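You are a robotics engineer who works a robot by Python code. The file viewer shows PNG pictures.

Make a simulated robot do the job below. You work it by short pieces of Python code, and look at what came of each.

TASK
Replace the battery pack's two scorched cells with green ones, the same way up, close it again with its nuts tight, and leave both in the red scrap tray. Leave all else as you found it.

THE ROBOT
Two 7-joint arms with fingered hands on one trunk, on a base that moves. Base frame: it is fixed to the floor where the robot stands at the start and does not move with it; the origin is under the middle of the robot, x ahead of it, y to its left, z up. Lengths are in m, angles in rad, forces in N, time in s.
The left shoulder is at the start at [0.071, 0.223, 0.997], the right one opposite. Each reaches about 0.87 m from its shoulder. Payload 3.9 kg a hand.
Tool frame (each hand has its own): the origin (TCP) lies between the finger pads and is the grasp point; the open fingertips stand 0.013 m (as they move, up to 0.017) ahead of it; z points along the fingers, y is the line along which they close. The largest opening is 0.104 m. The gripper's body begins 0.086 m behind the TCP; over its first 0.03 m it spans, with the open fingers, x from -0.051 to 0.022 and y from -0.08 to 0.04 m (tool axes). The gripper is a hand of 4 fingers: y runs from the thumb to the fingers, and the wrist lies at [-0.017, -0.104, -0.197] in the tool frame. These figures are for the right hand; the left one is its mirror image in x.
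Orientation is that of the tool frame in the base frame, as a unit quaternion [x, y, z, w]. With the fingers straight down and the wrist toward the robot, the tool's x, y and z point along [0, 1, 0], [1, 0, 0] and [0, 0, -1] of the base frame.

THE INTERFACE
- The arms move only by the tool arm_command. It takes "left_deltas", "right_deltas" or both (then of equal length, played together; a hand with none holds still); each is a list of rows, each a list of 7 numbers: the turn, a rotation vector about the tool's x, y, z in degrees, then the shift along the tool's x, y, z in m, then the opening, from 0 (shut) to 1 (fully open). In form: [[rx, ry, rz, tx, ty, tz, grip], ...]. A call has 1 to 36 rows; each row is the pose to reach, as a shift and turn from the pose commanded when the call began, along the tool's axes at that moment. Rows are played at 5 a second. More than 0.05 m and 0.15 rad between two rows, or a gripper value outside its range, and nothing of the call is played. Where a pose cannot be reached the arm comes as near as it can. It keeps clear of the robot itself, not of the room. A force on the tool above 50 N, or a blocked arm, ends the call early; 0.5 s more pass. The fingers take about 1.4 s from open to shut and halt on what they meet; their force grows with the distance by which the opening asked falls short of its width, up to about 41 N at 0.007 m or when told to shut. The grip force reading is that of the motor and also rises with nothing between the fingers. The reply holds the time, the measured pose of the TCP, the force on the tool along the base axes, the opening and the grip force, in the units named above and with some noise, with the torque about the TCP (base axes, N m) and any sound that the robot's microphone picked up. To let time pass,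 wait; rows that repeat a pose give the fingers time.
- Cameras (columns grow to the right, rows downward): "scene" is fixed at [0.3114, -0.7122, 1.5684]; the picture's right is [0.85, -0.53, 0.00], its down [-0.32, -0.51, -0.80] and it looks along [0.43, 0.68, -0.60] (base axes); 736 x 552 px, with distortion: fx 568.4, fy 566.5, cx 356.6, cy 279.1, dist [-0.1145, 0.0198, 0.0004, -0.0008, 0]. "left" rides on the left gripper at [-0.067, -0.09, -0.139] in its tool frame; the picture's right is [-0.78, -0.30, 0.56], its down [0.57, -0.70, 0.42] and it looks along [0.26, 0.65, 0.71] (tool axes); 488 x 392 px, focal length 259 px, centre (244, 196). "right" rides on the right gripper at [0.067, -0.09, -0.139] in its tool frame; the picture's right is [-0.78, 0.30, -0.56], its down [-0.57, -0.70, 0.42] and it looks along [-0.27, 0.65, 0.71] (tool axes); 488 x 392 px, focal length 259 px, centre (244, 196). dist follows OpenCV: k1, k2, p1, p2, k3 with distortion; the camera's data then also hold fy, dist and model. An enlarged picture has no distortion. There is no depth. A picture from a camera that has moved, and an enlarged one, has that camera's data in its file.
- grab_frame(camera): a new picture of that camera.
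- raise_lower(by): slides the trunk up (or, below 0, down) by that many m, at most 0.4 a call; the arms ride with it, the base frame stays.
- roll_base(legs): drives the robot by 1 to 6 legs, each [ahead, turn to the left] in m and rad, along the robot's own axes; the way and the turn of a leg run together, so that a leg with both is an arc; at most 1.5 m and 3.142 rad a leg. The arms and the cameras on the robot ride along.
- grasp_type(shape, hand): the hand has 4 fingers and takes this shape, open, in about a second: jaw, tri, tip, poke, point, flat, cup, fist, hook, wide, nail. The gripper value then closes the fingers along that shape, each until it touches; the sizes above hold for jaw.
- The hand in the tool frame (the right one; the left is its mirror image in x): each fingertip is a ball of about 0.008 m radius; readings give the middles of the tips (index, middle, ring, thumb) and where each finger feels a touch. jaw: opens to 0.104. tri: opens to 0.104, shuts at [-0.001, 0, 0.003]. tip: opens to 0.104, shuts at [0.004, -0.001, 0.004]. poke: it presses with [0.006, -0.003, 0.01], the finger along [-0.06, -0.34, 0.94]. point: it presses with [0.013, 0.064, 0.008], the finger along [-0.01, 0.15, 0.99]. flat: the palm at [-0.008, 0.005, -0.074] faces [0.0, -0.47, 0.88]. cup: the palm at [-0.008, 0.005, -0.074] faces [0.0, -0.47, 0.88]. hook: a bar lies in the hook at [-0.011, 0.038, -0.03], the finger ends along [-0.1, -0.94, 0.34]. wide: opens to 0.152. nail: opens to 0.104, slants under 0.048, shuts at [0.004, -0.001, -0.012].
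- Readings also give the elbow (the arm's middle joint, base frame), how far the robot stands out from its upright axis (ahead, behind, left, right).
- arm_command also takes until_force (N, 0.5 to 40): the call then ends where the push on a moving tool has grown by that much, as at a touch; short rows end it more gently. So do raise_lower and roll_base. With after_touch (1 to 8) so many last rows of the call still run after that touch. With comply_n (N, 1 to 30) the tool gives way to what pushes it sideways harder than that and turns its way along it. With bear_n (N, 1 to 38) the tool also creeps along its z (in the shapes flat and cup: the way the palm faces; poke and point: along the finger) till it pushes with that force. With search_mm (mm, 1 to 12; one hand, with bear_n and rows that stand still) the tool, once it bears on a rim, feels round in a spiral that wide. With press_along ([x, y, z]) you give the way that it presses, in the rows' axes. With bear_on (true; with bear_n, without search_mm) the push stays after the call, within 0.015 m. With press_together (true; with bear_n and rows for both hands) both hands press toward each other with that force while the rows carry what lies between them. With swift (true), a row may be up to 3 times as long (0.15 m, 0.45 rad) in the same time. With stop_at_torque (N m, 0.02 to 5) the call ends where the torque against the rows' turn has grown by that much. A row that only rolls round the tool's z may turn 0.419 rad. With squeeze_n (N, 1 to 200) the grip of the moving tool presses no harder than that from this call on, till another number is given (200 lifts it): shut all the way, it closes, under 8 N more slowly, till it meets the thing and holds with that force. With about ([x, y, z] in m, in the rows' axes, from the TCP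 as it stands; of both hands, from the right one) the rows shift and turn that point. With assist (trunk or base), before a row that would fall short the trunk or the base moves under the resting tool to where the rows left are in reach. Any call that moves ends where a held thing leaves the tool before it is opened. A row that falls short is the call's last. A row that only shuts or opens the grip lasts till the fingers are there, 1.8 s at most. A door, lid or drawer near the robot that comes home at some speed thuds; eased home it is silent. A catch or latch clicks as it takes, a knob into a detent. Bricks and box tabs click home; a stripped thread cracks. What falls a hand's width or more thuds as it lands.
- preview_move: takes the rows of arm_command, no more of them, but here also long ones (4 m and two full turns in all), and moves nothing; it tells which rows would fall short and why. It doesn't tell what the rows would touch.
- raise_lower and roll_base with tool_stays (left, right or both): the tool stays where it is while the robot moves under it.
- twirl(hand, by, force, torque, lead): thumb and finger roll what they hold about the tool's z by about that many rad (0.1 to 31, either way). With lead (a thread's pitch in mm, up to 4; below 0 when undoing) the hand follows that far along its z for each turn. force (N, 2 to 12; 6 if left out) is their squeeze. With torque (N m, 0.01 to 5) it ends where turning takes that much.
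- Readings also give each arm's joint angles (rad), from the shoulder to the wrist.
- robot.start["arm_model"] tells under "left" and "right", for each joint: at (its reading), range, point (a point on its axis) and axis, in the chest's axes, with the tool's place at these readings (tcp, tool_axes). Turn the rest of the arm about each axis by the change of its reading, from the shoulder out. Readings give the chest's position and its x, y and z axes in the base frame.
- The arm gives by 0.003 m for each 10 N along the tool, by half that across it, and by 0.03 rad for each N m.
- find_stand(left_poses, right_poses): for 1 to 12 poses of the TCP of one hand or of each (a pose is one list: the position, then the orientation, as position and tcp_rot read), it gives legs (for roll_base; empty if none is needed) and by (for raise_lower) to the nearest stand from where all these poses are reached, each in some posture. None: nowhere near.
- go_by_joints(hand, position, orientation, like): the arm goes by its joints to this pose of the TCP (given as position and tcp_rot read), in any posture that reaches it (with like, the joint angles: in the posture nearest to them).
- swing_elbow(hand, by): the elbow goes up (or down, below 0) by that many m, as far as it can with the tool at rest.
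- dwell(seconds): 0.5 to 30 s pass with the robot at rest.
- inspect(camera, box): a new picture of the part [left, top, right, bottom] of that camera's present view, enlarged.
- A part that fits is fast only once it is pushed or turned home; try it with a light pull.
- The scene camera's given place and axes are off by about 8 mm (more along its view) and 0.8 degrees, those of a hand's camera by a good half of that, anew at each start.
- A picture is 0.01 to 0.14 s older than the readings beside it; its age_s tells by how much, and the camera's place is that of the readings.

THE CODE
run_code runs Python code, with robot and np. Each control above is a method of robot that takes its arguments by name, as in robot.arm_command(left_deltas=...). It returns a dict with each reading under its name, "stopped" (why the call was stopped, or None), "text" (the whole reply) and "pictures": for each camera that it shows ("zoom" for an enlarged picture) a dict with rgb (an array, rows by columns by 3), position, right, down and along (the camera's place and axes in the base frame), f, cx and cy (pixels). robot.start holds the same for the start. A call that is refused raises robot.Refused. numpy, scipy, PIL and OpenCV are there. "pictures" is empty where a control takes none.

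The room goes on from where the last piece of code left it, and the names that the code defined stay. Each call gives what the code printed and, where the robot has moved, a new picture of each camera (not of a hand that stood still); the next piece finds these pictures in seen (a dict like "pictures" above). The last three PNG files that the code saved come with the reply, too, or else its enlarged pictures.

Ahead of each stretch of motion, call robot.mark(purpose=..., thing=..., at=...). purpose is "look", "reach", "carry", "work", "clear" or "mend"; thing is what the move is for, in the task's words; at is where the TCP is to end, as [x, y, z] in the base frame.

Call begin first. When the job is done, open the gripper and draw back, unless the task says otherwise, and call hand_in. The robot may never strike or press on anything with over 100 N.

Request:
begin()

```text
The code runs in /workdir/runs/start0.
time_s: 0.0
left_position: [0.3804, 0.4392, 0.9779]
left_tcp_rot: [0.707, 0.707, 0.0, -0.001]
left_ft_force: [-1.3, 0.0, -0.2]
left_wrist_torque: [0.0, 0.02, 0.0]
left_gripper_width: 0.1039
left_gripper_force: 0.0
left_shape: jaw
left_fingertips: [[-0.0117, 0.0592, 0.0028], [0.0111, 0.0589, 0.0032], [0.0355, 0.0603, 0.0004], [-0.0005, -0.0599, 0.0009]]
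left_joint angles: [0.056, 1.035, 0.86, 2.337, 1.358, -2.009, 0.367]
left_elbow: [0.1032, 0.4852, 0.8707]
right_position: [0.5051, 0.0092, 1.0222]
right_tcp_rot: [0.707, 0.708, 0.0, 0.0]
right_ft_force: [0.3, -0.3, 0.4]
right_wrist_torque: [-0.02, 0.02, -0.01]
right_gripper_width: 0.1035
right_gripper_force: 0.0
right_shape: jaw
right_fingertips: [[0.0119, 0.0588, 0.0029], [-0.0109, 0.0603, 0.0036], [-0.0347, 0.0593, 0.0008], [-0.0001, -0.0602, 0.0008]]
right_joint angles: [1.74, 0.881, -0.963, 1.702, -1.819, 1.721, -1.997]
right_elbow: [0.342, -0.3304, 1.1156]
trunk travel left (down, up): [-0.45, 0.49]
robot x, y, heading: [-0.0002, -0.0028, 0.002]
stands out: [0.583, 0.235, 0.556, 0.401]
chest position: [0.0005, 0.0003, 0.9975]
chest axes: [[1.0, 0.0, -0.0001], [0.0, 1.0, -0.0001], [0.0001, 0.0001, 1.0]]
at 0 s; pictures: scene, right, left
```

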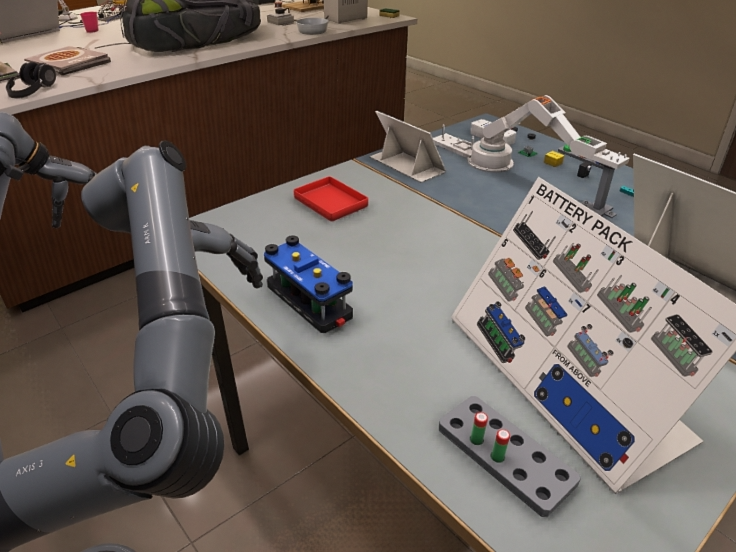

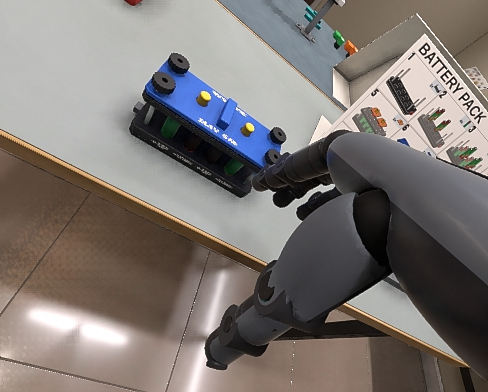

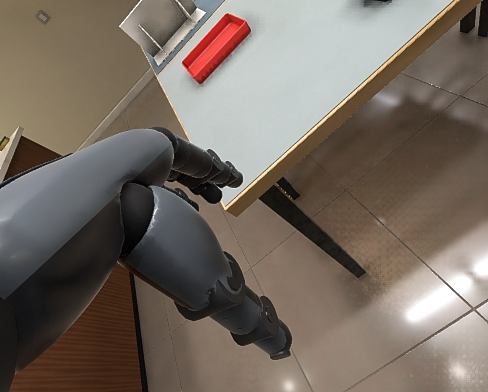

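```python
from PIL import Image
import cv2
print(robot.start.keys())
for k,p in robot.start['pictures'].items():
    print(k,{a:b for a,b in p.items() if a!='rgb'})
def zoom(cam,box,name):
    r=robot.inspect(camera=cam,box=box)
    p=r['pictures']['zoom']
    Image.fromarray(p['rgb']).save(name)
    print(name,p['rgb'].shape,{a:b for a,b in p.items() if a!='rgb'})
    return p
z1=zoom('scene',[445,170,735,400],'a.png')
z2=zoom('scene',[445,300,700,500],'b.png')
z3=zoom('scene',[245,225,375,340],'c.png')
```

```text
dict_keys(['stopped', 'text', 'time_s', 'left_position', 'left_tcp_rot', 'left_ft_force', 'left_wrist_torque', 'left_gripper_width', 'left_gripper_force', 'left_shape', 'left_fingertips', 'left_joint angles', 'left_elbow', 'right_position', 'right_tcp_rot', 'right_ft_force', 'right_wrist_torque', 'right_gripper_width', 'right_gripper_force', 'right_shape', 'right_fingertips', 'right_joint angles', 'right_elbow', 'trunk travel left (down, up)', 'robot x, y, heading', 'stands out', 'chest position', 'chest axes', 'pictures', 'arm_model'])
scene {'position': array([ 0.3114, -0.7122,  1.5684]), 'right': array([ 0.8453, -0.5343,  0.    ]), 'down': array([-0.3193, -0.5051, -0.8018]), 'along': array([ 0.4285,  0.6778, -0.5975]), 'f': 568.4, 'cx': 356.6, 'cy': 279.1, 'fy': 566.5, 'dist': array([-0.1145,  0.0198,  0.0004, -0.0008,  0.    ]), 'model': 'radial', 'age_s': 0.044}
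right {'position': array([0.4168, 0.0755, 1.1622]), 'right': array([ 0.297 , -0.7747,  0.5583]), 'down': array([-0.7008, -0.5739, -0.4235]), 'along': array([ 0.6485, -0.2654, -0.7135]), 'f': 259.1, 'cx': 244.0, 'cy': 196.0, 'age_s': 0.047}
left {'position': array([0.2899, 0.3716, 1.1202]), 'right': array([-0.2972, -0.7755, -0.557 ]), 'down': array([-0.7013,  0.5732, -0.4239]), 'along': array([ 0.6481,  0.2647, -0.7141]), 'f': 259.1, 'cx': 244.0, 'cy': 196.0, 'age_s': 0.022}
a.png (550, 736, 3) {'position': array([ 0.3114, -0.7122,  1.5684]), 'right': array([ 0.8453, -0.5343,  0.    ]), 'down': array([-0.3193, -0.5051, -0.8018]), 'along': array([ 0.4285,  0.6778, -0.5975]), 'f': 1277.3, 'cx': -183.4, 'cy': 261.2, 'age_s': 0.044}
b.png (550, 736, 3) {'position': array([ 0.3114, -0.7122,  1.5684]), 'right': array([ 0.8453, -0.5343,  0.    ]), 'down': array([-0.3193, -0.5051, -0.8018]), 'along': array([ 0.4285,  0.6778, -0.5975]), 'f': 1455.9, 'cx': -214.4, 'cy': -54.0, 'age_s': 0.044}
c.png (550, 736, 3) {'position': array([ 0.3114, -0.7122,  1.5684]), 'right': array([ 0.8453, -0.5343,  0.    ]), 'down': array([-0.3193, -0.5051, -0.8018]), 'along': array([ 0.4285,  0.6778, -0.5975]), 'f': 2696.6, 'cx': 590.4, 'cy': 259.0, 'age_s': 0.044}
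at 0 s; pictures: a.png, b.png, c.png
```

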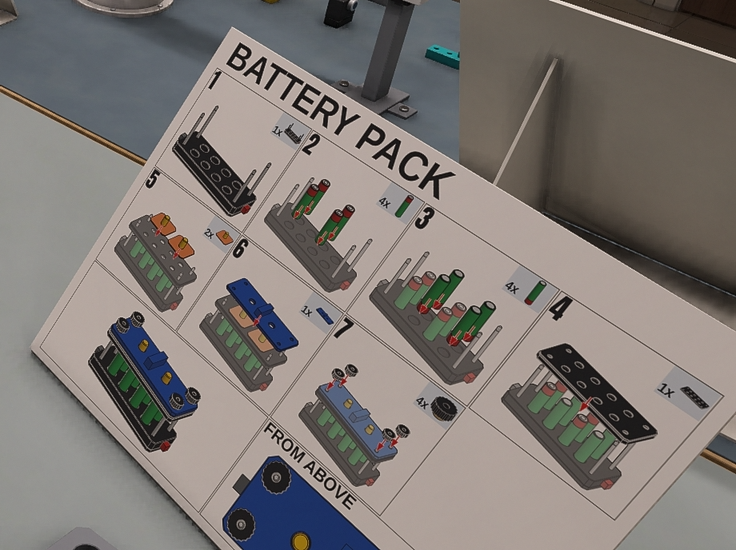

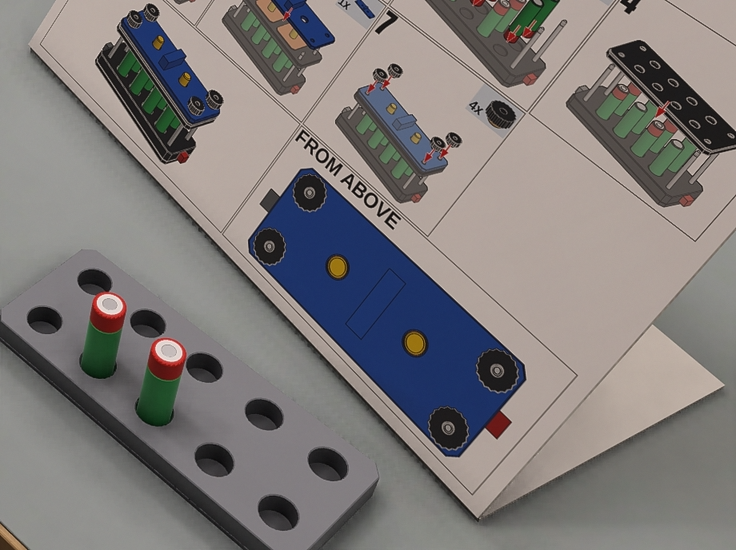

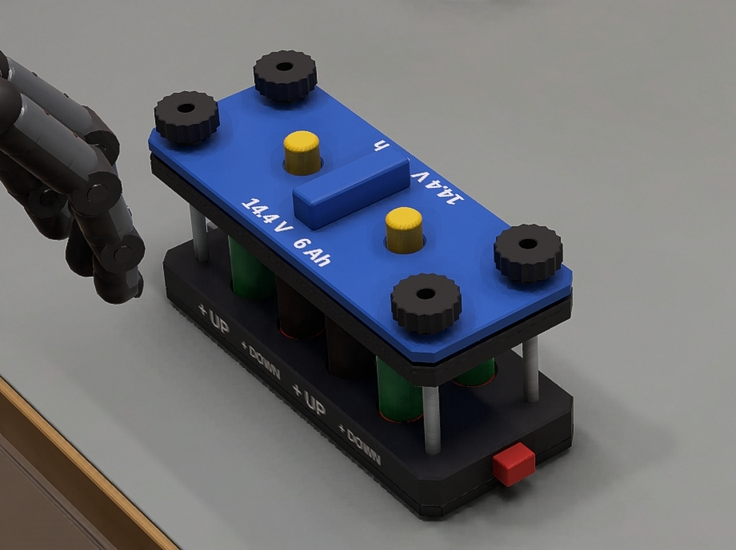

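```python
z=zoom('scene',[475,240,575,340],'a.png')
z=zoom('scene',[545,230,665,345],'b.png')
z=zoom('scene',[635,290,735,390],'c.png')
```

```text
a.png (550, 736, 3) {'position': array([ 0.3114, -0.7122,  1.5684]), 'right': array([ 0.8453, -0.5343,  0.    ]), 'down': array([-0.3193, -0.5051, -0.8018]), 'along': array([ 0.4285,  0.6778, -0.5975]), 'f': 3061.1, 'cx': -552.5, 'cy': 215.3, 'age_s': 0.044}
b.png (550, 736, 3) {'position': array([ 0.3114, -0.7122,  1.5684]), 'right': array([ 0.8453, -0.5343,  0.    ]), 'down': array([-0.3193, -0.5051, -0.8018]), 'along': array([ 0.4285,  0.6778, -0.5975]), 'f': 2613.2, 'cx': -807.4, 'cy': 235.3, 'age_s': 0.044}
c.png (550, 736, 3) {'position': array([ 0.3114, -0.7122,  1.5684]), 'right': array([ 0.8453, -0.5343,  0.    ]), 'down': array([-0.3193, -0.5051, -0.8018]), 'along': array([ 0.4285,  0.6778, -0.5975]), 'f': 2931.6, 'cx': -1406.1, 'cy': -57.9, 'age_s': 0.044}
at 0 s; pictures: a.png, b.png, c.png
```

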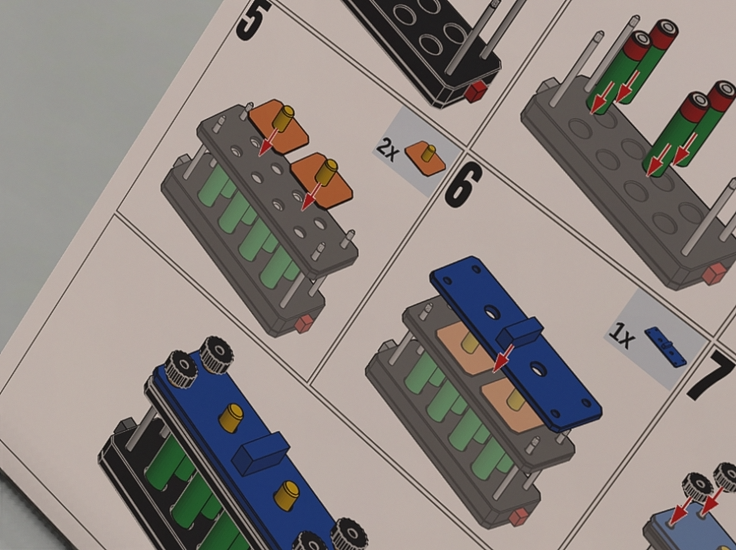

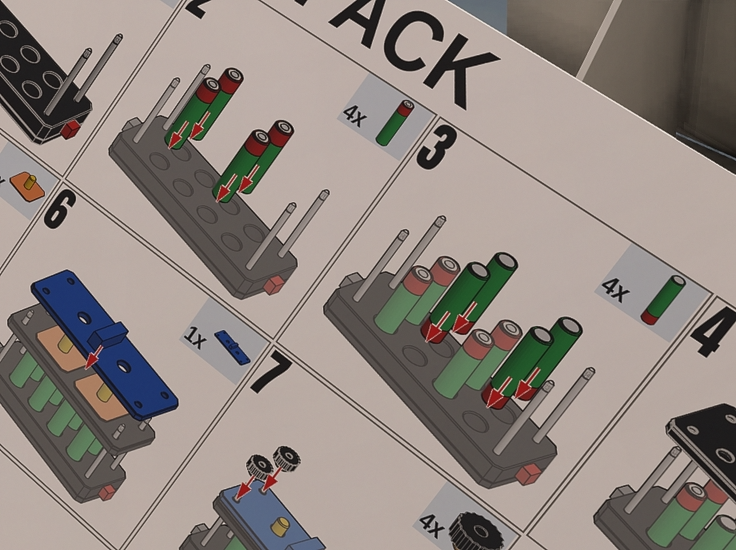

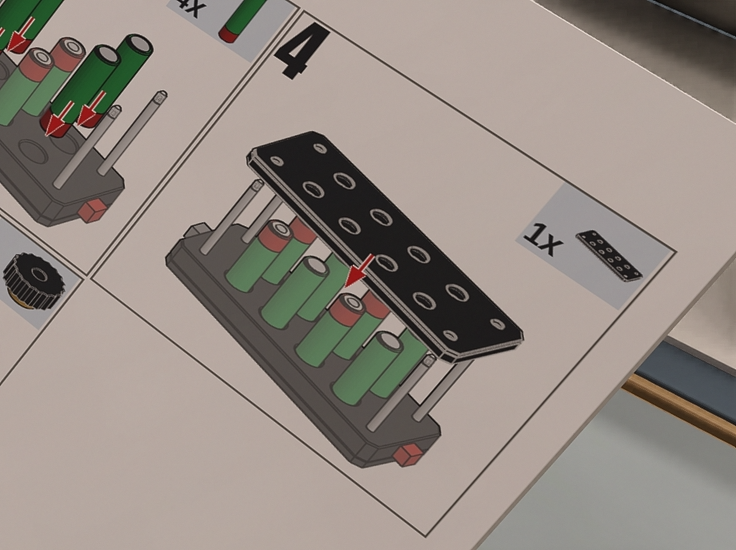

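```python
zr=zoom('right',[120,40,300,210],'a.png')
zl=zoom('left',[160,0,280,100],'b.png')
zt=zoom('scene',[280,160,380,235],'c.png')
```

```text
a.png (392, 488, 3) {'position': array([0.4168, 0.0755, 1.1622]), 'right': array([ 0.297 , -0.7747,  0.5583]), 'down': array([-0.7008, -0.5739, -0.4235]), 'along': array([ 0.6485, -0.2654, -0.7135]), 'f': 597.5, 'cx': 322.4, 'cy': 359.7, 'age_s': 0.047}
b.png (392, 488, 3) {'position': array([0.2899, 0.3716, 1.1202]), 'right': array([-0.2972, -0.7755, -0.557 ]), 'down': array([-0.7013,  0.5732, -0.4239]), 'along': array([ 0.6481,  0.2647, -0.7141]), 'f': 1015.8, 'cx': 338.1, 'cy': 768.3, 'age_s': 0.022}
c.png (550, 736, 3) {'position': array([ 0.3114, -0.7122,  1.5684]), 'right': array([ 0.8453, -0.5343,  0.    ]), 'down': array([-0.3193, -0.5051, -0.8018]), 'along': array([ 0.4285,  0.6778, -0.5975]), 'f': 4115.4, 'cx': 561.7, 'cy': 871.3, 'age_s': 0.044}
at 0 s; pictures: a.png, b.png, c.png
```

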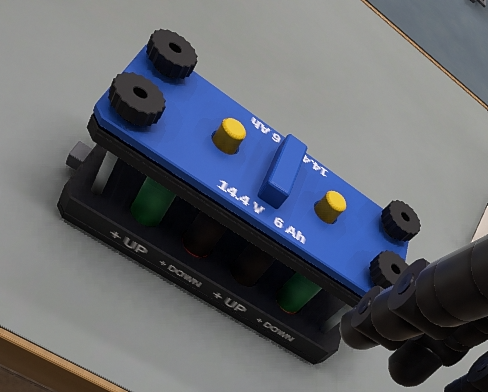

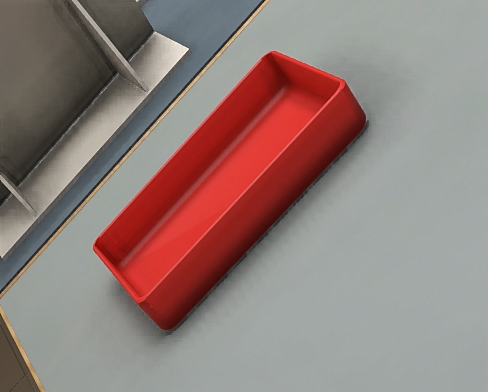

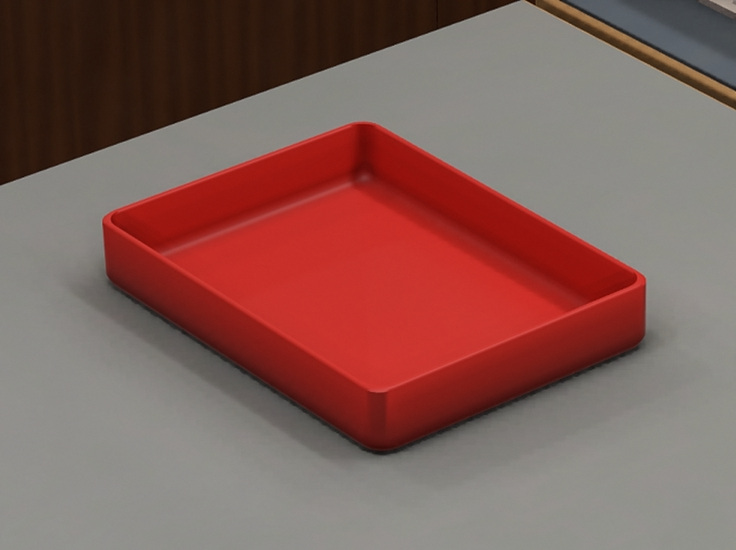

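```python
from scipy.spatial.transform import Rotation as Rot
from scipy.optimize import least_squares
np.set_printoptions(precision=4,suppress=True,linewidth=160)
def ray(p,uv):
    u,v=uv
    fy=p.get('fy',p['f'])
    if 'dist' in p and p['dist'] is not None and np.any(p['dist']):
        K=np.array([[p['f'],0,p['cx']],[0,fy,p['cy']],[0,0,1]])
        x,y=cv2.undistortPoints(np.array([[[u,v]]],float),K,np.array(p['dist'],float))[0,0]
    else:
        x=(u-p['cx'])/p['f']; y=(v-p['cy'])/fy
    d=x*np.array(p['right'])+y*np.array(p['down'])+np.array(p['along'])
    return np.array(p['position'],float),d/np.linalg.norm(d)
def proj(p,X):
    X=np.atleast_2d(X)-np.array(p['position'])
    x=X@np.array(p['right']);y=X@np.array(p['down']);z=X@np.array(p['along'])
    x=x/z;y=y/z
    if 'dist' in p and p['dist'] is not None and np.any(p['dist']):
        k1,k2,p1,p2,k3=p['dist'];r2=x*x+y*y;c=1+k1*r2+k2*r2*r2+k3*r2**3
        x,y=x*c+2*p1*x*y+p2*(r2+2*x*x),y*c+p1*(r2+2*y*y)+2*p2*x*y
    return np.stack([p['f']*x+p['cx'],p.get('fy',p['f'])*y+p['cy']],-1).squeeze()
def tri(obs):
    A=np.zeros((3,3));b=np.zeros(3);rs=[]
    for p,uv in obs:
        o,d=ray(p,uv);M=np.eye(3)-np.outer(d,d);A+=M;b+=M@o;rs.append((o,M))
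    X=np.linalg.solve(A,b)
    return X,[float(np.linalg.norm(M@(X-o))) for o,M in rs]
def onz(p,uv,z):
    o,d=ray(p,uv);return o+d*(z-o[2])/d[2]
pts={'nutFL':((285,66),(175,47)),'nutNL':((186,108),(139,93)),'nutFR':((528,243),(402,218)),'nutNR':((426,293),(394,269)),
'postL':((301,140),(232,129)),'postR':((404,217),(333,202))}
for k,(a,b) in pts.items():
    print(k,*tri([(z3,a),(zr,b)]))
print('tray',tri([(zt,(108,213)),(zl,(143,300))]),tri([(zt,(377,392)),(zl,(345,81))]),tri([(zt,(644,277)),(zl,(273,52))]),tri([(zt,(363,123)),(zl,(94,246))]))
print('tray bottom',tri([(zt,(380,452)),(zl,(367,124))]))
print(robot.start['arm_model'])
```

```text
nutFL [0.7047 0.1447 0.9703] [0.00047212159564388495, 0.0004721215956440014]
nutNL [0.6572 0.1387 0.9702] [0.00018338798127435463, 0.00018338798127414774]
nutFR [ 0.728  -0.009   0.9665] [0.0005064790928039123, 0.000506479092803777]
nutNR [ 0.6808 -0.0152  0.9673] [0.0003947950576208977, 0.00039479505762084167]
postL [0.6878 0.0984 0.9662] [0.000581306438097738, 0.0005813064380976771]
postR [0.6979 0.0329 0.9645] [0.0005907004564007654, 0.0005907004564008568]
tray (array([0.8631, 0.4559, 0.8942]), [0.00340403081712624, 0.0034040308171265185]) (array([0.8828, 0.3042, 0.8934]), [0.001257132844414764, 0.001257132844415244]) (array([0.9957, 0.3185, 0.8933]), [0.003754628947823895, 0.0037546289478233162]) (array([0.9747, 0.4716, 0.8932]), [0.002701627940227845, 0.0027016279402276014])
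tray bottom (array([0.8841, 0.306 , 0.8691]), [0.0015507051587360311, 0.001550705158736073])
{'left': {'at': [0.05637, 1.03481, 0.86027, 2.33717, 1.35804, -2.00922, 0.36687], 'range': [[-1.15192, 2.96706], [-0.40143, 2.56563], [-2.56563, 2.56563], [0.03491, 2.51327], [-2.86234, 2.86234], [-2.00713, 2.00713], [-3.00197, 3.00197]], 'point': [[0.0699, 0.1534, 0.0001], [0.071, 0.2229, 0.0001], [0.0746, 0.2975, -0.0441], [0.1017, 0.4827, -0.1267], [0.1612, 0.4734, -0.031], [0.276, 0.4556, 0.1787], [0.3091, 0.4556, 0.1348]], 'axis': [[0.0, -0.9553, -0.2956], [0.9984, -0.0166, 0.0539], [-0.0419, -0.8595, 0.5094], [0.7815, -0.3458, -0.5193], [-0.4195, 0.3249, -0.8476], [-0.2865, -0.9334, -0.216], [-0.6019, -0.0001, 0.7986]], 'slides': [False, False, False, False, False, False, False], 'tcp': [0.3805, 0.4388, -0.0178], 'tool_axes': [[0.0, 1.0, 0.0001], [1.0, 0.0, 0.0001], [0.0001, 0.0001, -1.0]]}, 'right': {'at': [1.73957, 0.88052, -0.96272, 1.70222, -1.81828, 1.72037, -1.99735], 'range': [[-1.15192, 2.96706], [-0.40143, 2.56563], [-2.56563, 2.56563], [0.03491, 2.51327], [-2.86234, 2.86234], [-2.00713, 2.00713], [-3.00197, 3.00197]], 'point': [[0.0699, -0.1537, 0.0001], [0.0901, -0.2161, 0.023], [0.1616, -0.258, 0.0487], [0.3388, -0.3305, 0.1208], [0.3904, -0.2432, 0.171], [0.4005, -0.0091, 0.2219], [0.4336, -0.0091, 0.178]], 'axis': [[0.0, -0.9554, 0.2954], [0.168, -0.2912, -0.9418], [0.8243, -0.4825, 0.2963], [-0.4468, -0.2329, 0.8638], [0.2368, 0.9003, 0.3653], [-0.727, 0.4137, -0.5481], [0.602, 0.0001, -0.7985]], 'slides': [False, False, False, False, False, False, False], 'tcp': [0.505, 0.0077, 0.0254], 'tool_axes': [[-0.0001, 1.0, 0.0], [1.0, 0.0001, 0.0003], [0.0003, 0.0, -1.0]]}}
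at 0 s; pictures: none, as the robot has not moved
```

```python
S0=robot.start['pictures']['scene'];R0=robot.start['pictures']['right'];L0=robot.start['pictures']['left']
ZT=0.869
for n,uv in dict(tabNL=(190,219),tabFL=(353,159),edge1=(300,355),edge2=(480,545),card1=(453,321),card2=(618,491),card3=(702,441),far=(500,234)).items():
    print(n,onz(S0,uv,ZT))
for uv in [(0,130),(150,207),(265,263)]: print('edgeR',onz(R0,uv,ZT))
for uv in [(224,208),(350,93),(460,0),(158,77)]: print('edgeL',onz(L0,uv,ZT))
zk=zoom('scene',[430,385,590,525],'a.png')
zp=zoom('scene',[258,232,360,335],'b.png')
zq=zoom('right',[125,95,255,200],'c.png')
```

```text
tabNL [0.6018 0.5052 0.869 ]
tabFL [1.1167 0.5811 0.869 ]
edge1 [ 0.6101 -0.0544  0.869 ]
edge2 [ 0.6402 -0.4899  0.869 ]
card1 [ 0.8956 -0.1275  0.869 ]
card2 [ 0.8568 -0.5398  0.869 ]
card3 [ 1.0406 -0.5604  0.869 ]
far [1.1895 0.0519 0.869 ]
edgeR [0.5586 0.2337 0.869 ]
edgeR [0.5772 0.0728 0.869 ]
edgeR [ 0.602  -0.1042  0.869 ]
edgeL [0.5221 0.4993 0.869 ]
edgeL [0.5514 0.2805 0.869 ]
edgeL [0.5625 0.1328 0.869 ]
edgeL [1.0925 0.566  0.869 ]
a.png (550, 736, 3) {'position': array([ 0.3114, -0.7122,  1.5684]), 'right': array([ 0.8453, -0.5343,  0.    ]), 'down': array([-0.3193, -0.5051, -0.8018]), 'along': array([ 0.4285,  0.6778, -0.5975]), 'f': 2078.6, 'cx': -212.9, 'cy': -391.1, 'age_s': 0.044}
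b.png (550, 736, 3) {'position': array([ 0.3114, -0.7122,  1.5684]), 'right': array([ 0.8453, -0.5343,  0.    ]), 'down': array([-0.3193, -0.5051, -0.8018]), 'along': array([ 0.4285,  0.6778, -0.5975]), 'f': 3013.2, 'cx': 621.3, 'cy': 251.7, 'age_s': 0.044}
c.png (392, 488, 3) {'position': array([0.4168, 0.0755, 1.1622]), 'right': array([ 0.297 , -0.7747,  0.5583]), 'down': array([-0.7008, -0.5739, -0.4235]), 'along': array([ 0.6485, -0.2654, -0.7135]), 'f': 967.4, 'cx': 445.6, 'cy': 377.1, 'age_s': 0.047}
at 0 s; pictures: a.png, b.png, c.png
```

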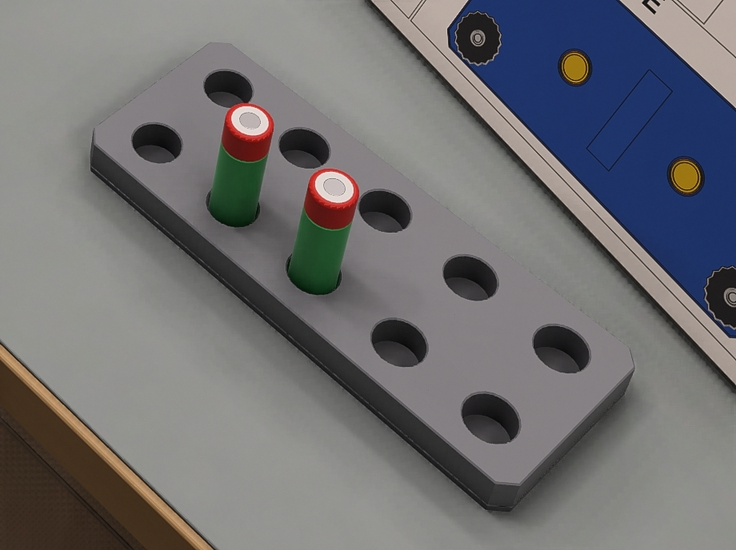

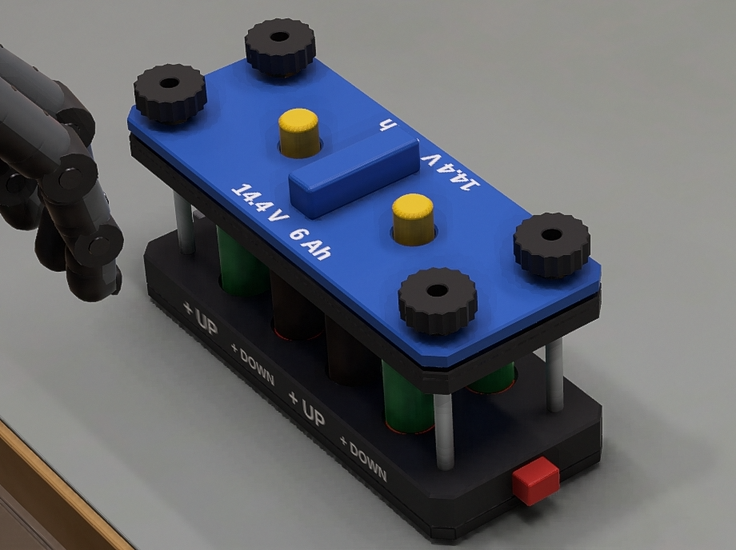

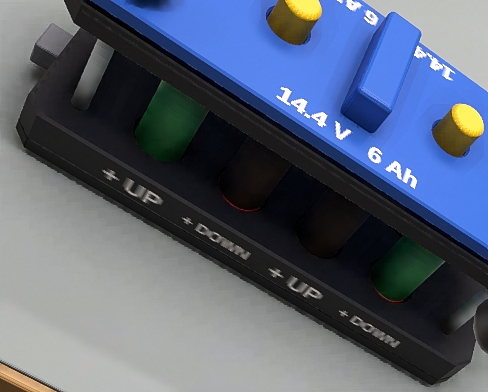

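```python
for k,(a,b) in dict(baseNLbot=((150,297),None),).items(): pass
print('base corner bottoms')
for uv in [(148,296),(432,543),(455,543),(602,462)]: print(onz(zp,uv,ZT))
print('stud NL foot',tri([(zp,(187,251)),(zq,(80,105))]))
print('stud NR foot',tri([(zp,(446,465)),(zq,(450,330))]))
print('rib', tri([(zp,(289,177)),(zq,(345,90))]),tri([(zp,(311,194)),(zq,(376,108))]),tri([(zp,(420,143)),(zq,(422,30))]))
print('rib foot',tri([(zp,(312,220)),(zq,(375,132))]))
for z in (0.885,0.889):
  print('rack holes',z)
  for uv in [(157,143),(233,206),(314,272),(399,342),(490,417),(228,88),(304,148),(385,211),(470,277),(562,349)]: print(onz(zk,uv,z))
for z in (0.935,0.94): print('cells',onz(zk,(250,120),z),onz(zk,(335,187),z))
print('rack corners',[onz(zk,uv,ZT) for uv in [(92,172),(490,511),(511,511),(634,388)]])
print('pack cell feet',[onz(zp,uv,0.889) for uv in [(241,284),(296,326),(351,371),(409,417),(491,378)]])
```

```text
base corner bottoms
[0.6455 0.1537 0.869 ]
[ 0.6684 -0.0257  0.869 ]
[ 0.6751 -0.03    0.869 ]
[ 0.7404 -0.0208  0.869 ]
stud NL foot (array([0.6571, 0.1373, 0.8971]), [0.0008894359746102757, 0.0008894359746102491])
stud NR foot (array([ 0.6801, -0.0179,  0.8947]), [0.001276571156900622, 0.0012765711569006344])
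rib (array([0.6701, 0.0711, 0.9643]), [0.0002165392711553859, 0.00021653927115544144]) (array([0.673 , 0.0598, 0.9636]), [0.0004225766668507858, 0.0004225766668507403]) (array([0.7172, 0.0616, 0.9679]), [0.0006903167586458173, 0.000690316758645531])
rib foot (array([0.6707, 0.0551, 0.9568]), [0.0009658318457300416, 0.0009658318457299244])
rack holes 0.885
[ 0.734 -0.327  0.885]
[ 0.7391 -0.3671  0.885 ]
[ 0.7446 -0.4069  0.885 ]
[ 0.7498 -0.4464  0.885 ]
[ 0.755  -0.4861  0.885 ]
[ 0.7781 -0.3208  0.885 ]
[ 0.7831 -0.361   0.885 ]
[ 0.7884 -0.401   0.885 ]
[ 0.7937 -0.4406  0.885 ]
[ 0.7989 -0.481   0.885 ]
rack holes 0.889
[ 0.7315 -0.3292  0.889 ]
[ 0.7366 -0.3691  0.889 ]
[ 0.7421 -0.4087  0.889 ]
[ 0.7473 -0.448   0.889 ]
[ 0.7524 -0.4875  0.889 ]
[ 0.7753 -0.3231  0.889 ]
[ 0.7803 -0.363   0.889 ]
[ 0.7856 -0.4029  0.889 ]
[ 0.7909 -0.4422  0.889 ]
[ 0.7961 -0.4823  0.889 ]
cells [ 0.7404 -0.3658  0.935 ] [ 0.7456 -0.4061  0.935 ]
cells [ 0.737  -0.3685  0.94  ] [ 0.7422 -0.4085  0.94  ]
rack corners [array([ 0.7114, -0.3151,  0.869 ]), array([ 0.7373, -0.5066,  0.869 ]), array([ 0.7436, -0.5106,  0.869 ]), array([ 0.8201, -0.5013,  0.869 ])]
pack cell feet [array([0.6683, 0.1171, 0.889 ]), array([0.6739, 0.0836, 0.889 ]), array([0.6785, 0.0498, 0.889 ]), array([0.6836, 0.0162, 0.889 ]), array([0.7189, 0.0195, 0.889 ])]
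at 0 s; pictures: none, as the robot has not moved
```

```python
def Rdown(psi):
    a=np.radians(psi);return np.array([[-np.sin(a),np.cos(a),0],[np.cos(a),np.sin(a),0],[0,0,-1.]]).T
def pose(p,R): return [float(x) for x in p]+[float(x) for x in Rot.from_matrix(R).as_quat()]
Lp=[pose([0.674,0.084,0.945],Rdown(-36)),pose([0.678,0.05,1.05],Rdown(-36)),pose([0.92,0.36,0.9],Rdown(0)),pose([0.92,0.40,0.98],Rdown(0))]
Rp=[pose([0.705,0.145,0.965],Rdown(54)),pose([0.657,0.139,0.965],Rdown(99)),pose([0.705,0.145,1.0],Rdown(99)),pose([0.74,-0.41,0.93],Rdown(8)),pose([0.69,0.065,0.94],Rdown(9)),pose([0.8,-0.1,0.885],Rdown(54))]
r=robot.find_stand(left_poses=Lp,right_poses=Rp);print(r['text'])
r=robot.find_stand(right_poses=Rp);print(r['text'])
r=robot.find_stand(left_poses=Lp);print(r['text'])
```

```text
legs: [[0.3, 0.0]]
by: 0.0
legs: [[0.0, 0.321], [0.2372, 0.0], [0.0, -0.321]]
by: 0.0
legs: [[0.0, 0.244], [0.3092, 0.0], [0.0, -0.244]]
by: 0.0
at 0 s; pictures: scene
```

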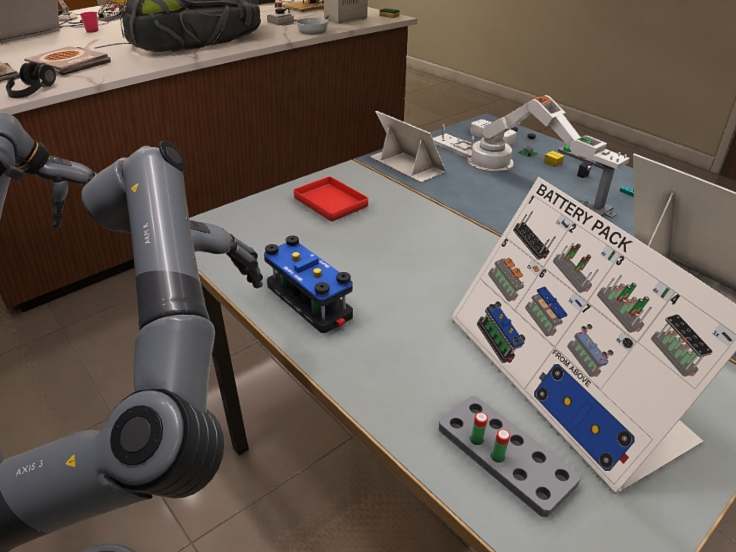

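```python
AM=robot.start['arm_model']
def fk(h,q,full=False):
    m=AM[h];R=np.eye(3);t=np.zeros(3);P=[]
    for i in range(7):
        a=np.array(m['axis'][i]);a=a/np.linalg.norm(a);p=np.array(m['point'][i])
        P.append(R@p+t)
        Ri=Rot.from_rotvec(a*(q[i]-m['at'][i])).as_matrix()
        t=R@(p-Ri@p)+t;R=R@Ri
    out=(R@np.array(m['tcp'])+t,R@np.array(m['tool_axes']).T)
    return out+(np.array(P),) if full else out
def ik(h,p,R,chest,q0,w=0.01):
    rg=np.array(AM[h]['range']);mid=rg.mean(1);half=(rg[:,1]-rg[:,0])/2
    def f(q):
        pp,RR=fk(h,q)
        return np.r_[(pp+chest-p)*10,Rot.from_matrix(RR@R.T).as_rotvec(),w*((q-mid)/half)**3]
    s=least_squares(f,np.clip(q0,rg[:,0]+1e-3,rg[:,1]-1e-3),bounds=(rg[:,0],rg[:,1]),max_nfev=60)
    q=s.x;e=np.linalg.norm(f(q)[:6]);mg=np.minimum(q-rg[:,0],rg[:,1]-q)
    return q,e,mg
keys=[('left',[0.674,0.084,0.945],-36),('left',[0.678,0.05,1.05],-36),('left',[0.92,0.37,0.9],0),('left',[0.92,0.37,0.9],-36),
('right',[0.705,0.145,0.965],54),('right',[0.657,0.139,0.965],99),('right',[0.705,0.145,1.0],99),('right',[0.68,-0.015,0.965],54),('right',[0.74,-0.41,0.93],8),('right',[0.74,-0.41,0.93],54),('right',[0.69,0.065,0.94],9),('right',[0.69,0.065,1.0],99),('right',[0.8,-0.1,0.885],54),('right',[0.69,-0.18,0.885],99)]
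for bx,cz in [(0.28,1.0),(0.28,1.1),(0.28,1.2),(0.28,1.3),(0.24,1.15)]:
    print(bx,cz)
    s=''
    for h,p,psi in keys:
        q,e,mg=ik(h,np.array(p),Rdown(psi),np.array([bx,0,cz]),np.array(AM[h]['at']))
        s+=f' [{e:.2f} j{mg.argmin()+1} {mg.min():.2f}]'
    print(s)
```

```text
0.28 1.0
 [0.13 j4 0.00] [0.00 j4 0.10] [0.00 j6 0.70] [0.00 j6 0.65] [0.00 j7 0.37] [0.38 j7 0.00] [0.49 j7 0.00] [0.00 j7 0.18] [0.14 j7 0.00] [0.87 j7 0.00] [0.00 j4 0.52] [0.51 j7 0.00] [0.20 j7 0.00] [0.93 j7 0.00]
0.28 1.1
 [0.21 j4 0.00] [0.07 j4 0.00] [0.00 j4 0.73] [0.00 j6 0.79] [0.00 j7 0.49] [0.34 j7 0.00] [0.44 j7 0.00] [0.00 j7 0.22] [0.12 j7 0.00] [0.02 j5 0.00] [0.00 j4 0.45] [0.49 j7 0.00] [0.16 j7 0.00] [0.73 j3 0.00]
0.28 1.2
 [0.00 j4 0.00] [0.13 j4 0.00] [0.00 j4 0.83] [0.00 j6 0.88] [0.00 j7 0.67] [0.27 j7 0.00] [0.38 j7 0.00] [0.00 j4 0.29] [0.07 j7 0.00] [0.00 j5 0.03] [0.00 j4 0.47] [0.39 j7 0.00] [0.11 j7 0.00] [0.22 j3 0.00]
0.28 1.3
 [0.00 j4 0.12] [0.00 j4 0.01] [0.00 j4 1.02] [0.00 j6 0.99] [0.00 j3 0.76] [0.20 j7 0.00] [0.31 j7 0.00] [0.00 j4 0.39] [0.02 j7 0.00] [0.13 j3 0.00] [0.00 j5 0.58] [0.00 j3 0.20] [0.07 j7 0.00] [0.00 j3 0.00]
0.24 1.15
 [0.00 j4 0.00] [0.00 j4 0.00] [0.00 j6 0.89] [0.00 j6 0.84] [0.00 j7 0.41] [0.38 j7 0.00] [0.48 j7 0.00] [0.00 j7 0.15] [0.09 j7 0.00] [0.00 j5 0.00] [0.00 j4 0.55] [0.51 j7 0.00] [0.18 j7 0.00] [0.24 j3 0.00]
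at 0 s; pictures: none, as the robot has not moved
```

```python
rng=np.random.default_rng(0)
def ikall(h,p,R,chest,n=14):
    rg=np.array(AM[h]['range']);sol=[]
    for i in range(n):
        q0=rng.uniform(rg[:,0]*0.8,rg[:,1]*0.8) if i else np.array(AM[h]['at'])
        q,e,mg=ik(h,np.array(p),R,chest,q0,w=0.02)
        if e<0.01 and not any(np.abs(q-s[0]).max()<0.3 for s in sol): sol.append((q,mg.min(),fk(h,q,True)[2][3]+chest))
    return sorted(sol,key=lambda s:-s[1])
import time
t=time.time()
ch=np.array([0.26,0,1.2])
for h,p,psi in [('right',[0.69,0.065,0.96],9),('right',[0.69,0.065,0.96],54),('right',[0.69,0.065,0.96],99),('right',[0.74,-0.41,0.93],8),('left',[0.674,0.084,0.945],-36),('left',[0.674,0.084,0.945],9),('left',[0.674,0.084,0.945],-81)]:
    print(h,p,psi)
    for q,m,el in ikall(h,p,Rdown(psi),ch): print('   ',q.round(2),round(m,2),el.round(2))
print(time.time()-t)
```

```text
right [0.69, 0.065, 0.96] 9
    [ 1.91  0.66 -1.71  2.   -2.02  1.14 -1.39] 0.51 [ 0.62 -0.26  1.33]
    [ 1.28  0.68 -1.46  2.29  0.64 -1.57  1.76] 0.22 [ 0.62 -0.32  1.17]
    [ 2.03  0.66 -2.    2.32  0.89 -1.07  2.19] 0.19 [ 0.6  -0.25  1.36]
    [ 0.43  0.09 -0.95  2.13 -0.12 -1.88  0.9 ] 0.12 [ 0.47 -0.21  0.94]
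right [0.69, 0.065, 0.96] 54
    [ 1.74  0.9  -1.7   1.98 -1.82  0.63 -2.45] 0.53 [ 0.6  -0.34  1.3 ]
    [ 2.13  0.79 -2.26  2.26  0.49 -0.35  1.73] 0.26 [ 0.58 -0.29  1.38]
    [ 0.87  0.73 -1.07  2.29  0.75 -1.26  0.67] 0.22 [ 0.56 -0.36  1.08]
right [0.69, 0.065, 0.96] 99
    [ 1.5   0.87 -1.6   1.74 -1.01  0.74  2.27] 0.73 [ 0.61 -0.35  1.24]
    [ 1.1   0.76 -1.1   1.71 -1.42  1.07  2.42] 0.59 [ 0.6  -0.35  1.14]
    [ 1.09  0.8  -1.09  2.09  1.54 -1.06 -0.32] 0.42 [ 0.59 -0.36  1.14]
    [ 2.41  0.4  -2.38  1.76 -2.49 -0.56 -1.79] 0.18 [ 0.55 -0.16  1.43]
right [0.74, -0.41, 0.93] 8
    [-0.31  2.17 -0.41  1.94 -0.49  0.12  2.45] 0.39 [ 0.37 -0.47  1.34]
    [-0.32  2.22 -0.43  2.01 -0.08  0.05  2.06] 0.35 [ 0.38 -0.47  1.35]
    [-0.31  2.23 -0.44  2.08  0.26 -0.01  1.73] 0.34 [ 0.38 -0.46  1.36]
    [-0.17  0.77  0.26  2.18  0.84 -1.36  0.08] 0.33 [ 0.31 -0.43  1.  ]
    [ 0.17  2.06 -0.75  2.22  1.02 -0.28  0.88] 0.29 [ 0.35 -0.49  1.32]
    [ 0.12  0.21  0.45  2.14  0.46 -1.73 -0.32] 0.28 [ 0.39 -0.3   0.93]
    [ 1.91 -0.03  2.48  2.2   2.33  1.34  1.  ] 0.09 [ 0.62 -0.12  1.27]
left [0.674, 0.084, 0.945] -36
    [-0.94  2.52  0.61  2.46  0.43 -0.44  1.67] 0.05 [0.48 0.4  1.36]
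    [ 0.06  0.33 -0.1   2.34 -2.56  1.67  2.99] 0.01 [0.38 0.31 0.93]
    [ 0.07  0.45 -0.52  2.51  0.37 -1.64  0.24] 0.0 [0.38 0.33 0.94]
left [0.674, 0.084, 0.945] 9
    [ 1.77  1.09 -1.76  2.33 -2.15  1.29 -1.22] 0.18 [0.57 0.38 1.32]
    [-0.08 -0.07 -0.72  2.33 -0.57 -1.79  0.54] 0.18 [0.33 0.18 0.91]
    [-0.04  0.02 -0.32  2.49  2.86  1.85 -2.83] 0.0 [0.35 0.22 0.91]
left [0.674, 0.084, 0.945] -81
    [ 0.5   1.06 -0.57  2.02 -1.59  1.17  2.5 ] 0.49 [0.47 0.46 1.08]
    [ 1.22  1.4  -1.47  2.07 -1.17  0.68  2.37] 0.45 [0.5  0.47 1.24]
    [ 0.45  1.08 -0.57  2.4   1.38 -1.18 -0.28] 0.12 [0.46 0.46 1.08]
    [ 0.88  1.38 -1.03  2.42  1.54 -0.83 -0.24] 0.09 [0.48 0.48 1.19]
    [ 2.4   0.87 -2.57  2.12 -2.66 -0.33 -1.79] 0.0 [0.53 0.3  1.44]
18.243338108062744
at 0 s; pictures: none, as the robot has not moved
```

```python
from scipy.spatial.transform import Slerp
def ikstep(h,p,R,chest,q0):
    rg=np.array(AM[h]['range']);mid=rg.mean(1);half=(rg[:,1]-rg[:,0])/2
    def f(q):
        pp,RR=fk(h,q)
        return np.r_[(pp+chest-p)*10,Rot.from_matrix(RR@R.T).as_rotvec(),0.01*((q-mid)/half)**5,0.015*(q-q0)]
    s=least_squares(f,np.clip(q0,rg[:,0]+1e-3,rg[:,1]-1e-3),bounds=(rg[:,0],rg[:,1]),max_nfev=15)
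    q=s.x;return q,np.linalg.norm(f(q)[:6]),np.minimum(q-rg[:,0],rg[:,1]-q)
def simpath(h,ways,chest,q0=None,n=4):
    q=np.array(AM[h]['at']) if q0 is None else np.array(q0)
    p,R=fk(h,q);p=p+chest
    for p1,R1 in ways:
        sl=Slerp([0,1],Rot.from_matrix([R,R1]));me=0;mm=9
        for s in np.linspace(0,1,n+1)[1:]:
            q,e,mg=ikstep(h,p+(np.array(p1)-p)*s,sl(s).as_matrix(),chest,q);me=max(me,e);mm=min(mm,mg.min())
        p,R=np.array(p1),R1
        print('  ',h,p,q.round(2),'err %.3f mg %.2f/%.2f'%(me,mm,mg.min()),(fk(h,q,True)[2][3]+chest).round(2))
def rx(a): return Rot.from_euler('x',a,degrees=True).as_matrix()
def ry(a): return Rot.from_euler('y',a,degrees=True).as_matrix()
def rz(a): return Rot.from_euler('z',a,degrees=True).as_matrix()
for bx,cz in [(0.19,1.2),(0.19,1.3)]:
    ch=np.array([bx,0,cz]);print(ch)
    simpath('left',[([0.657,0.139,0.965],Rdown(-36)),([0.657,0.139,0.965],Rdown(-81)),([0.728,-0.01,0.965],Rdown(-81)),([0.7,0.3,0.885],Rdown(-81)),([0.69,0.065,0.94],Rdown(9)),([0.674,0.084,1.03],Rdown(-36)),([0.92,0.37,0.9],Rdown(-10)),([0.68,0.02,1.12],rx(-90)@Rdown(0))],ch)
    simpath('right',[([0.62,-0.25,1.08],Rdown(30)),([0.74,-0.41,0.93],Rdown(8)),([0.678,0.05,1.03],Rdown(54)),([0.678,0.05,0.945],Rdown(54)),([0.74,-0.37,0.93],Rdown(8)),([0.68,-0.02,1.12],rx(90)@Rdown(0))],ch)
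```

```text
[0.19 0.   1.2 ]
   left [0.657 0.139 0.965] [-0.93  2.37  0.64  2.36  0.87 -0.36  1.15] err 0.046 mg 0.00/0.15 [0.38 0.43 1.35]
   left [0.657 0.139 0.965] [-1.12  2.45  1.03  2.02  2.49 -0.6  -0.94] err 0.002 mg 0.03/0.03 [0.41 0.42 1.34]
   left [ 0.728 -0.01   0.965] [-1.15  2.57  0.99  2.16  1.47 -0.03  0.08] err 0.683 mg 0.00/0.00 [0.43 0.4  1.34]
   left [0.7   0.3   0.885] [-1.15  2.54  0.69  1.66  2.86 -0.65 -1.55] err 0.365 mg 0.00/0.00 [0.43 0.41 1.33]
   left [0.69  0.065 0.94 ] [-1.15  2.57  0.86  2.3   0.63 -0.68  2.15] err 0.364 mg 0.00/0.00 [0.43 0.4  1.33]
   left [0.674 0.084 1.03 ] [-0.91  2.45  0.92  2.32  1.29 -0.52  0.98] err 0.182 mg 0.00/0.11 [0.4  0.41 1.37]
   left [0.92 0.37 0.9 ] [-1.15  2.57  0.5   1.58  0.85 -0.08  1.46] err 0.888 mg 0.00/0.00 [0.43 0.41 1.33]
   left [0.68 0.02 1.12] [-1.02  2.5   0.77  2.35  2.09  0.79  1.27] err 0.241 mg 0.00/0.06 [0.41 0.41 1.35]
   right [ 0.62 -0.25  1.08] [ 2.27  2.1  -2.18  2.28 -1.5   0.95 -3.  ] err 0.111 mg 0.00/0.00 [ 0.26 -0.5   1.28]
   right [ 0.74 -0.41  0.93] [ 0.81  1.75 -1.16  1.7  -1.53  0.53 -3.  ] err 0.106 mg 0.00/0.00 [ 0.33 -0.5   1.26]
   right [0.678 0.05  1.03 ] [ 1.39  0.94 -1.19  1.83 -1.7   0.97 -2.86] err 0.020 mg 0.00/0.14 [ 0.53 -0.37  1.23]
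   right [0.678 0.05  0.945] [ 1.39  0.9  -1.41  1.81 -1.8   0.76 -2.8 ] err 0.000 mg 0.16/0.20 [ 0.53 -0.36  1.22]
   right [ 0.74 -0.37  0.93] [ 1.15  1.73 -1.52  1.74 -1.48  0.5  -3.  ] err 0.001 mg 0.00/0.00 [ 0.34 -0.5   1.27]
   right [ 0.68 -0.02  1.12] [ 0.19  0.96 -0.47  2.1  -1.16  0.21 -2.6 ] err 0.024 mg 0.00/0.40 [ 0.33 -0.45  1.03]
[0.19 0.   1.3 ]
   left [0.657 0.139 0.965] [-1.15  2.57  0.52  2.1  -0.27 -0.2   2.21] err 0.150 mg 0.00/0.00 [0.43 0.41 1.43]
   left [0.657 0.139 0.965] [-1.15  2.57  0.7   2.19  1.69 -0.03 -0.31] err 0.224 mg 0.00/0.00 [0.43 0.4  1.43]
   left [ 0.728 -0.01   0.965] [-1.15  2.57  0.89  2.2   1.96  0.08 -0.51] err 1.235 mg 0.00/0.00 [0.43 0.4  1.44]
   left [0.7   0.3   0.885] [-1.15  2.57  0.33  2.    1.4   0.2  -0.24] err 0.918 mg 0.00/0.00 [0.43 0.41 1.43]
   left [0.69  0.065 0.94 ] [-1.15  2.57  0.75  2.2   2.86  0.34 -0.28] err 1.049 mg 0.00/0.00 [0.43 0.4  1.43]
   left [0.674 0.084 1.03 ] [-1.08  2.57  0.84  2.14  2.86  0.1  -0.73] err 0.825 mg 0.00/0.00 [0.43 0.4  1.45]
   left [0.92 0.37 0.9 ] [-1.15  2.57  0.55  1.66  2.81  0.18 -0.58] err 1.535 mg 0.00/0.00 [0.43 0.41 1.43]
   left [0.68 0.02 1.12] [-1.15  2.57  0.78  2.3   2.18  0.68  1.11] err 0.861 mg 0.00/0.00 [0.43 0.4  1.43]
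   right [ 0.62 -0.25  1.08] [ 1.16  1.98 -1.39  2.29 -1.56  0.56 -3.  ] err 0.061 mg 0.00/0.00 [ 0.28 -0.5   1.4 ]
   right [ 0.74 -0.41  0.93] [ 0.93  1.59 -1.5   1.56 -1.56  0.31 -3.  ] err 0.052 mg 0.00/0.00 [ 0.37 -0.5   1.33]
   right [0.678 0.05  1.03 ] [ 1.43  0.89 -1.49  1.79 -1.8   0.7  -2.77] err 0.000 mg 0.03/0.23 [ 0.53 -0.36  1.33]
   right [0.678 0.05  0.945] [ 1.46  0.77 -1.72  1.68 -1.91  0.49 -2.65] err 0.000 mg 0.25/0.35 [ 0.55 -0.33  1.31]
   right [ 0.74 -0.37  0.93] [ 1.24  1.54 -1.86  1.6  -1.55  0.24 -2.91] err 0.002 mg 0.09/0.09 [ 0.39 -0.49  1.35]
   right [ 0.68 -0.02  1.12] [-0.08  0.43 -0.29  1.9  -1.36  0.57 -2.93] err 0.046 mg 0.00/0.07 [ 0.26 -0.34  1.03]
at 0 s; pictures: none, as the robot has not moved
```

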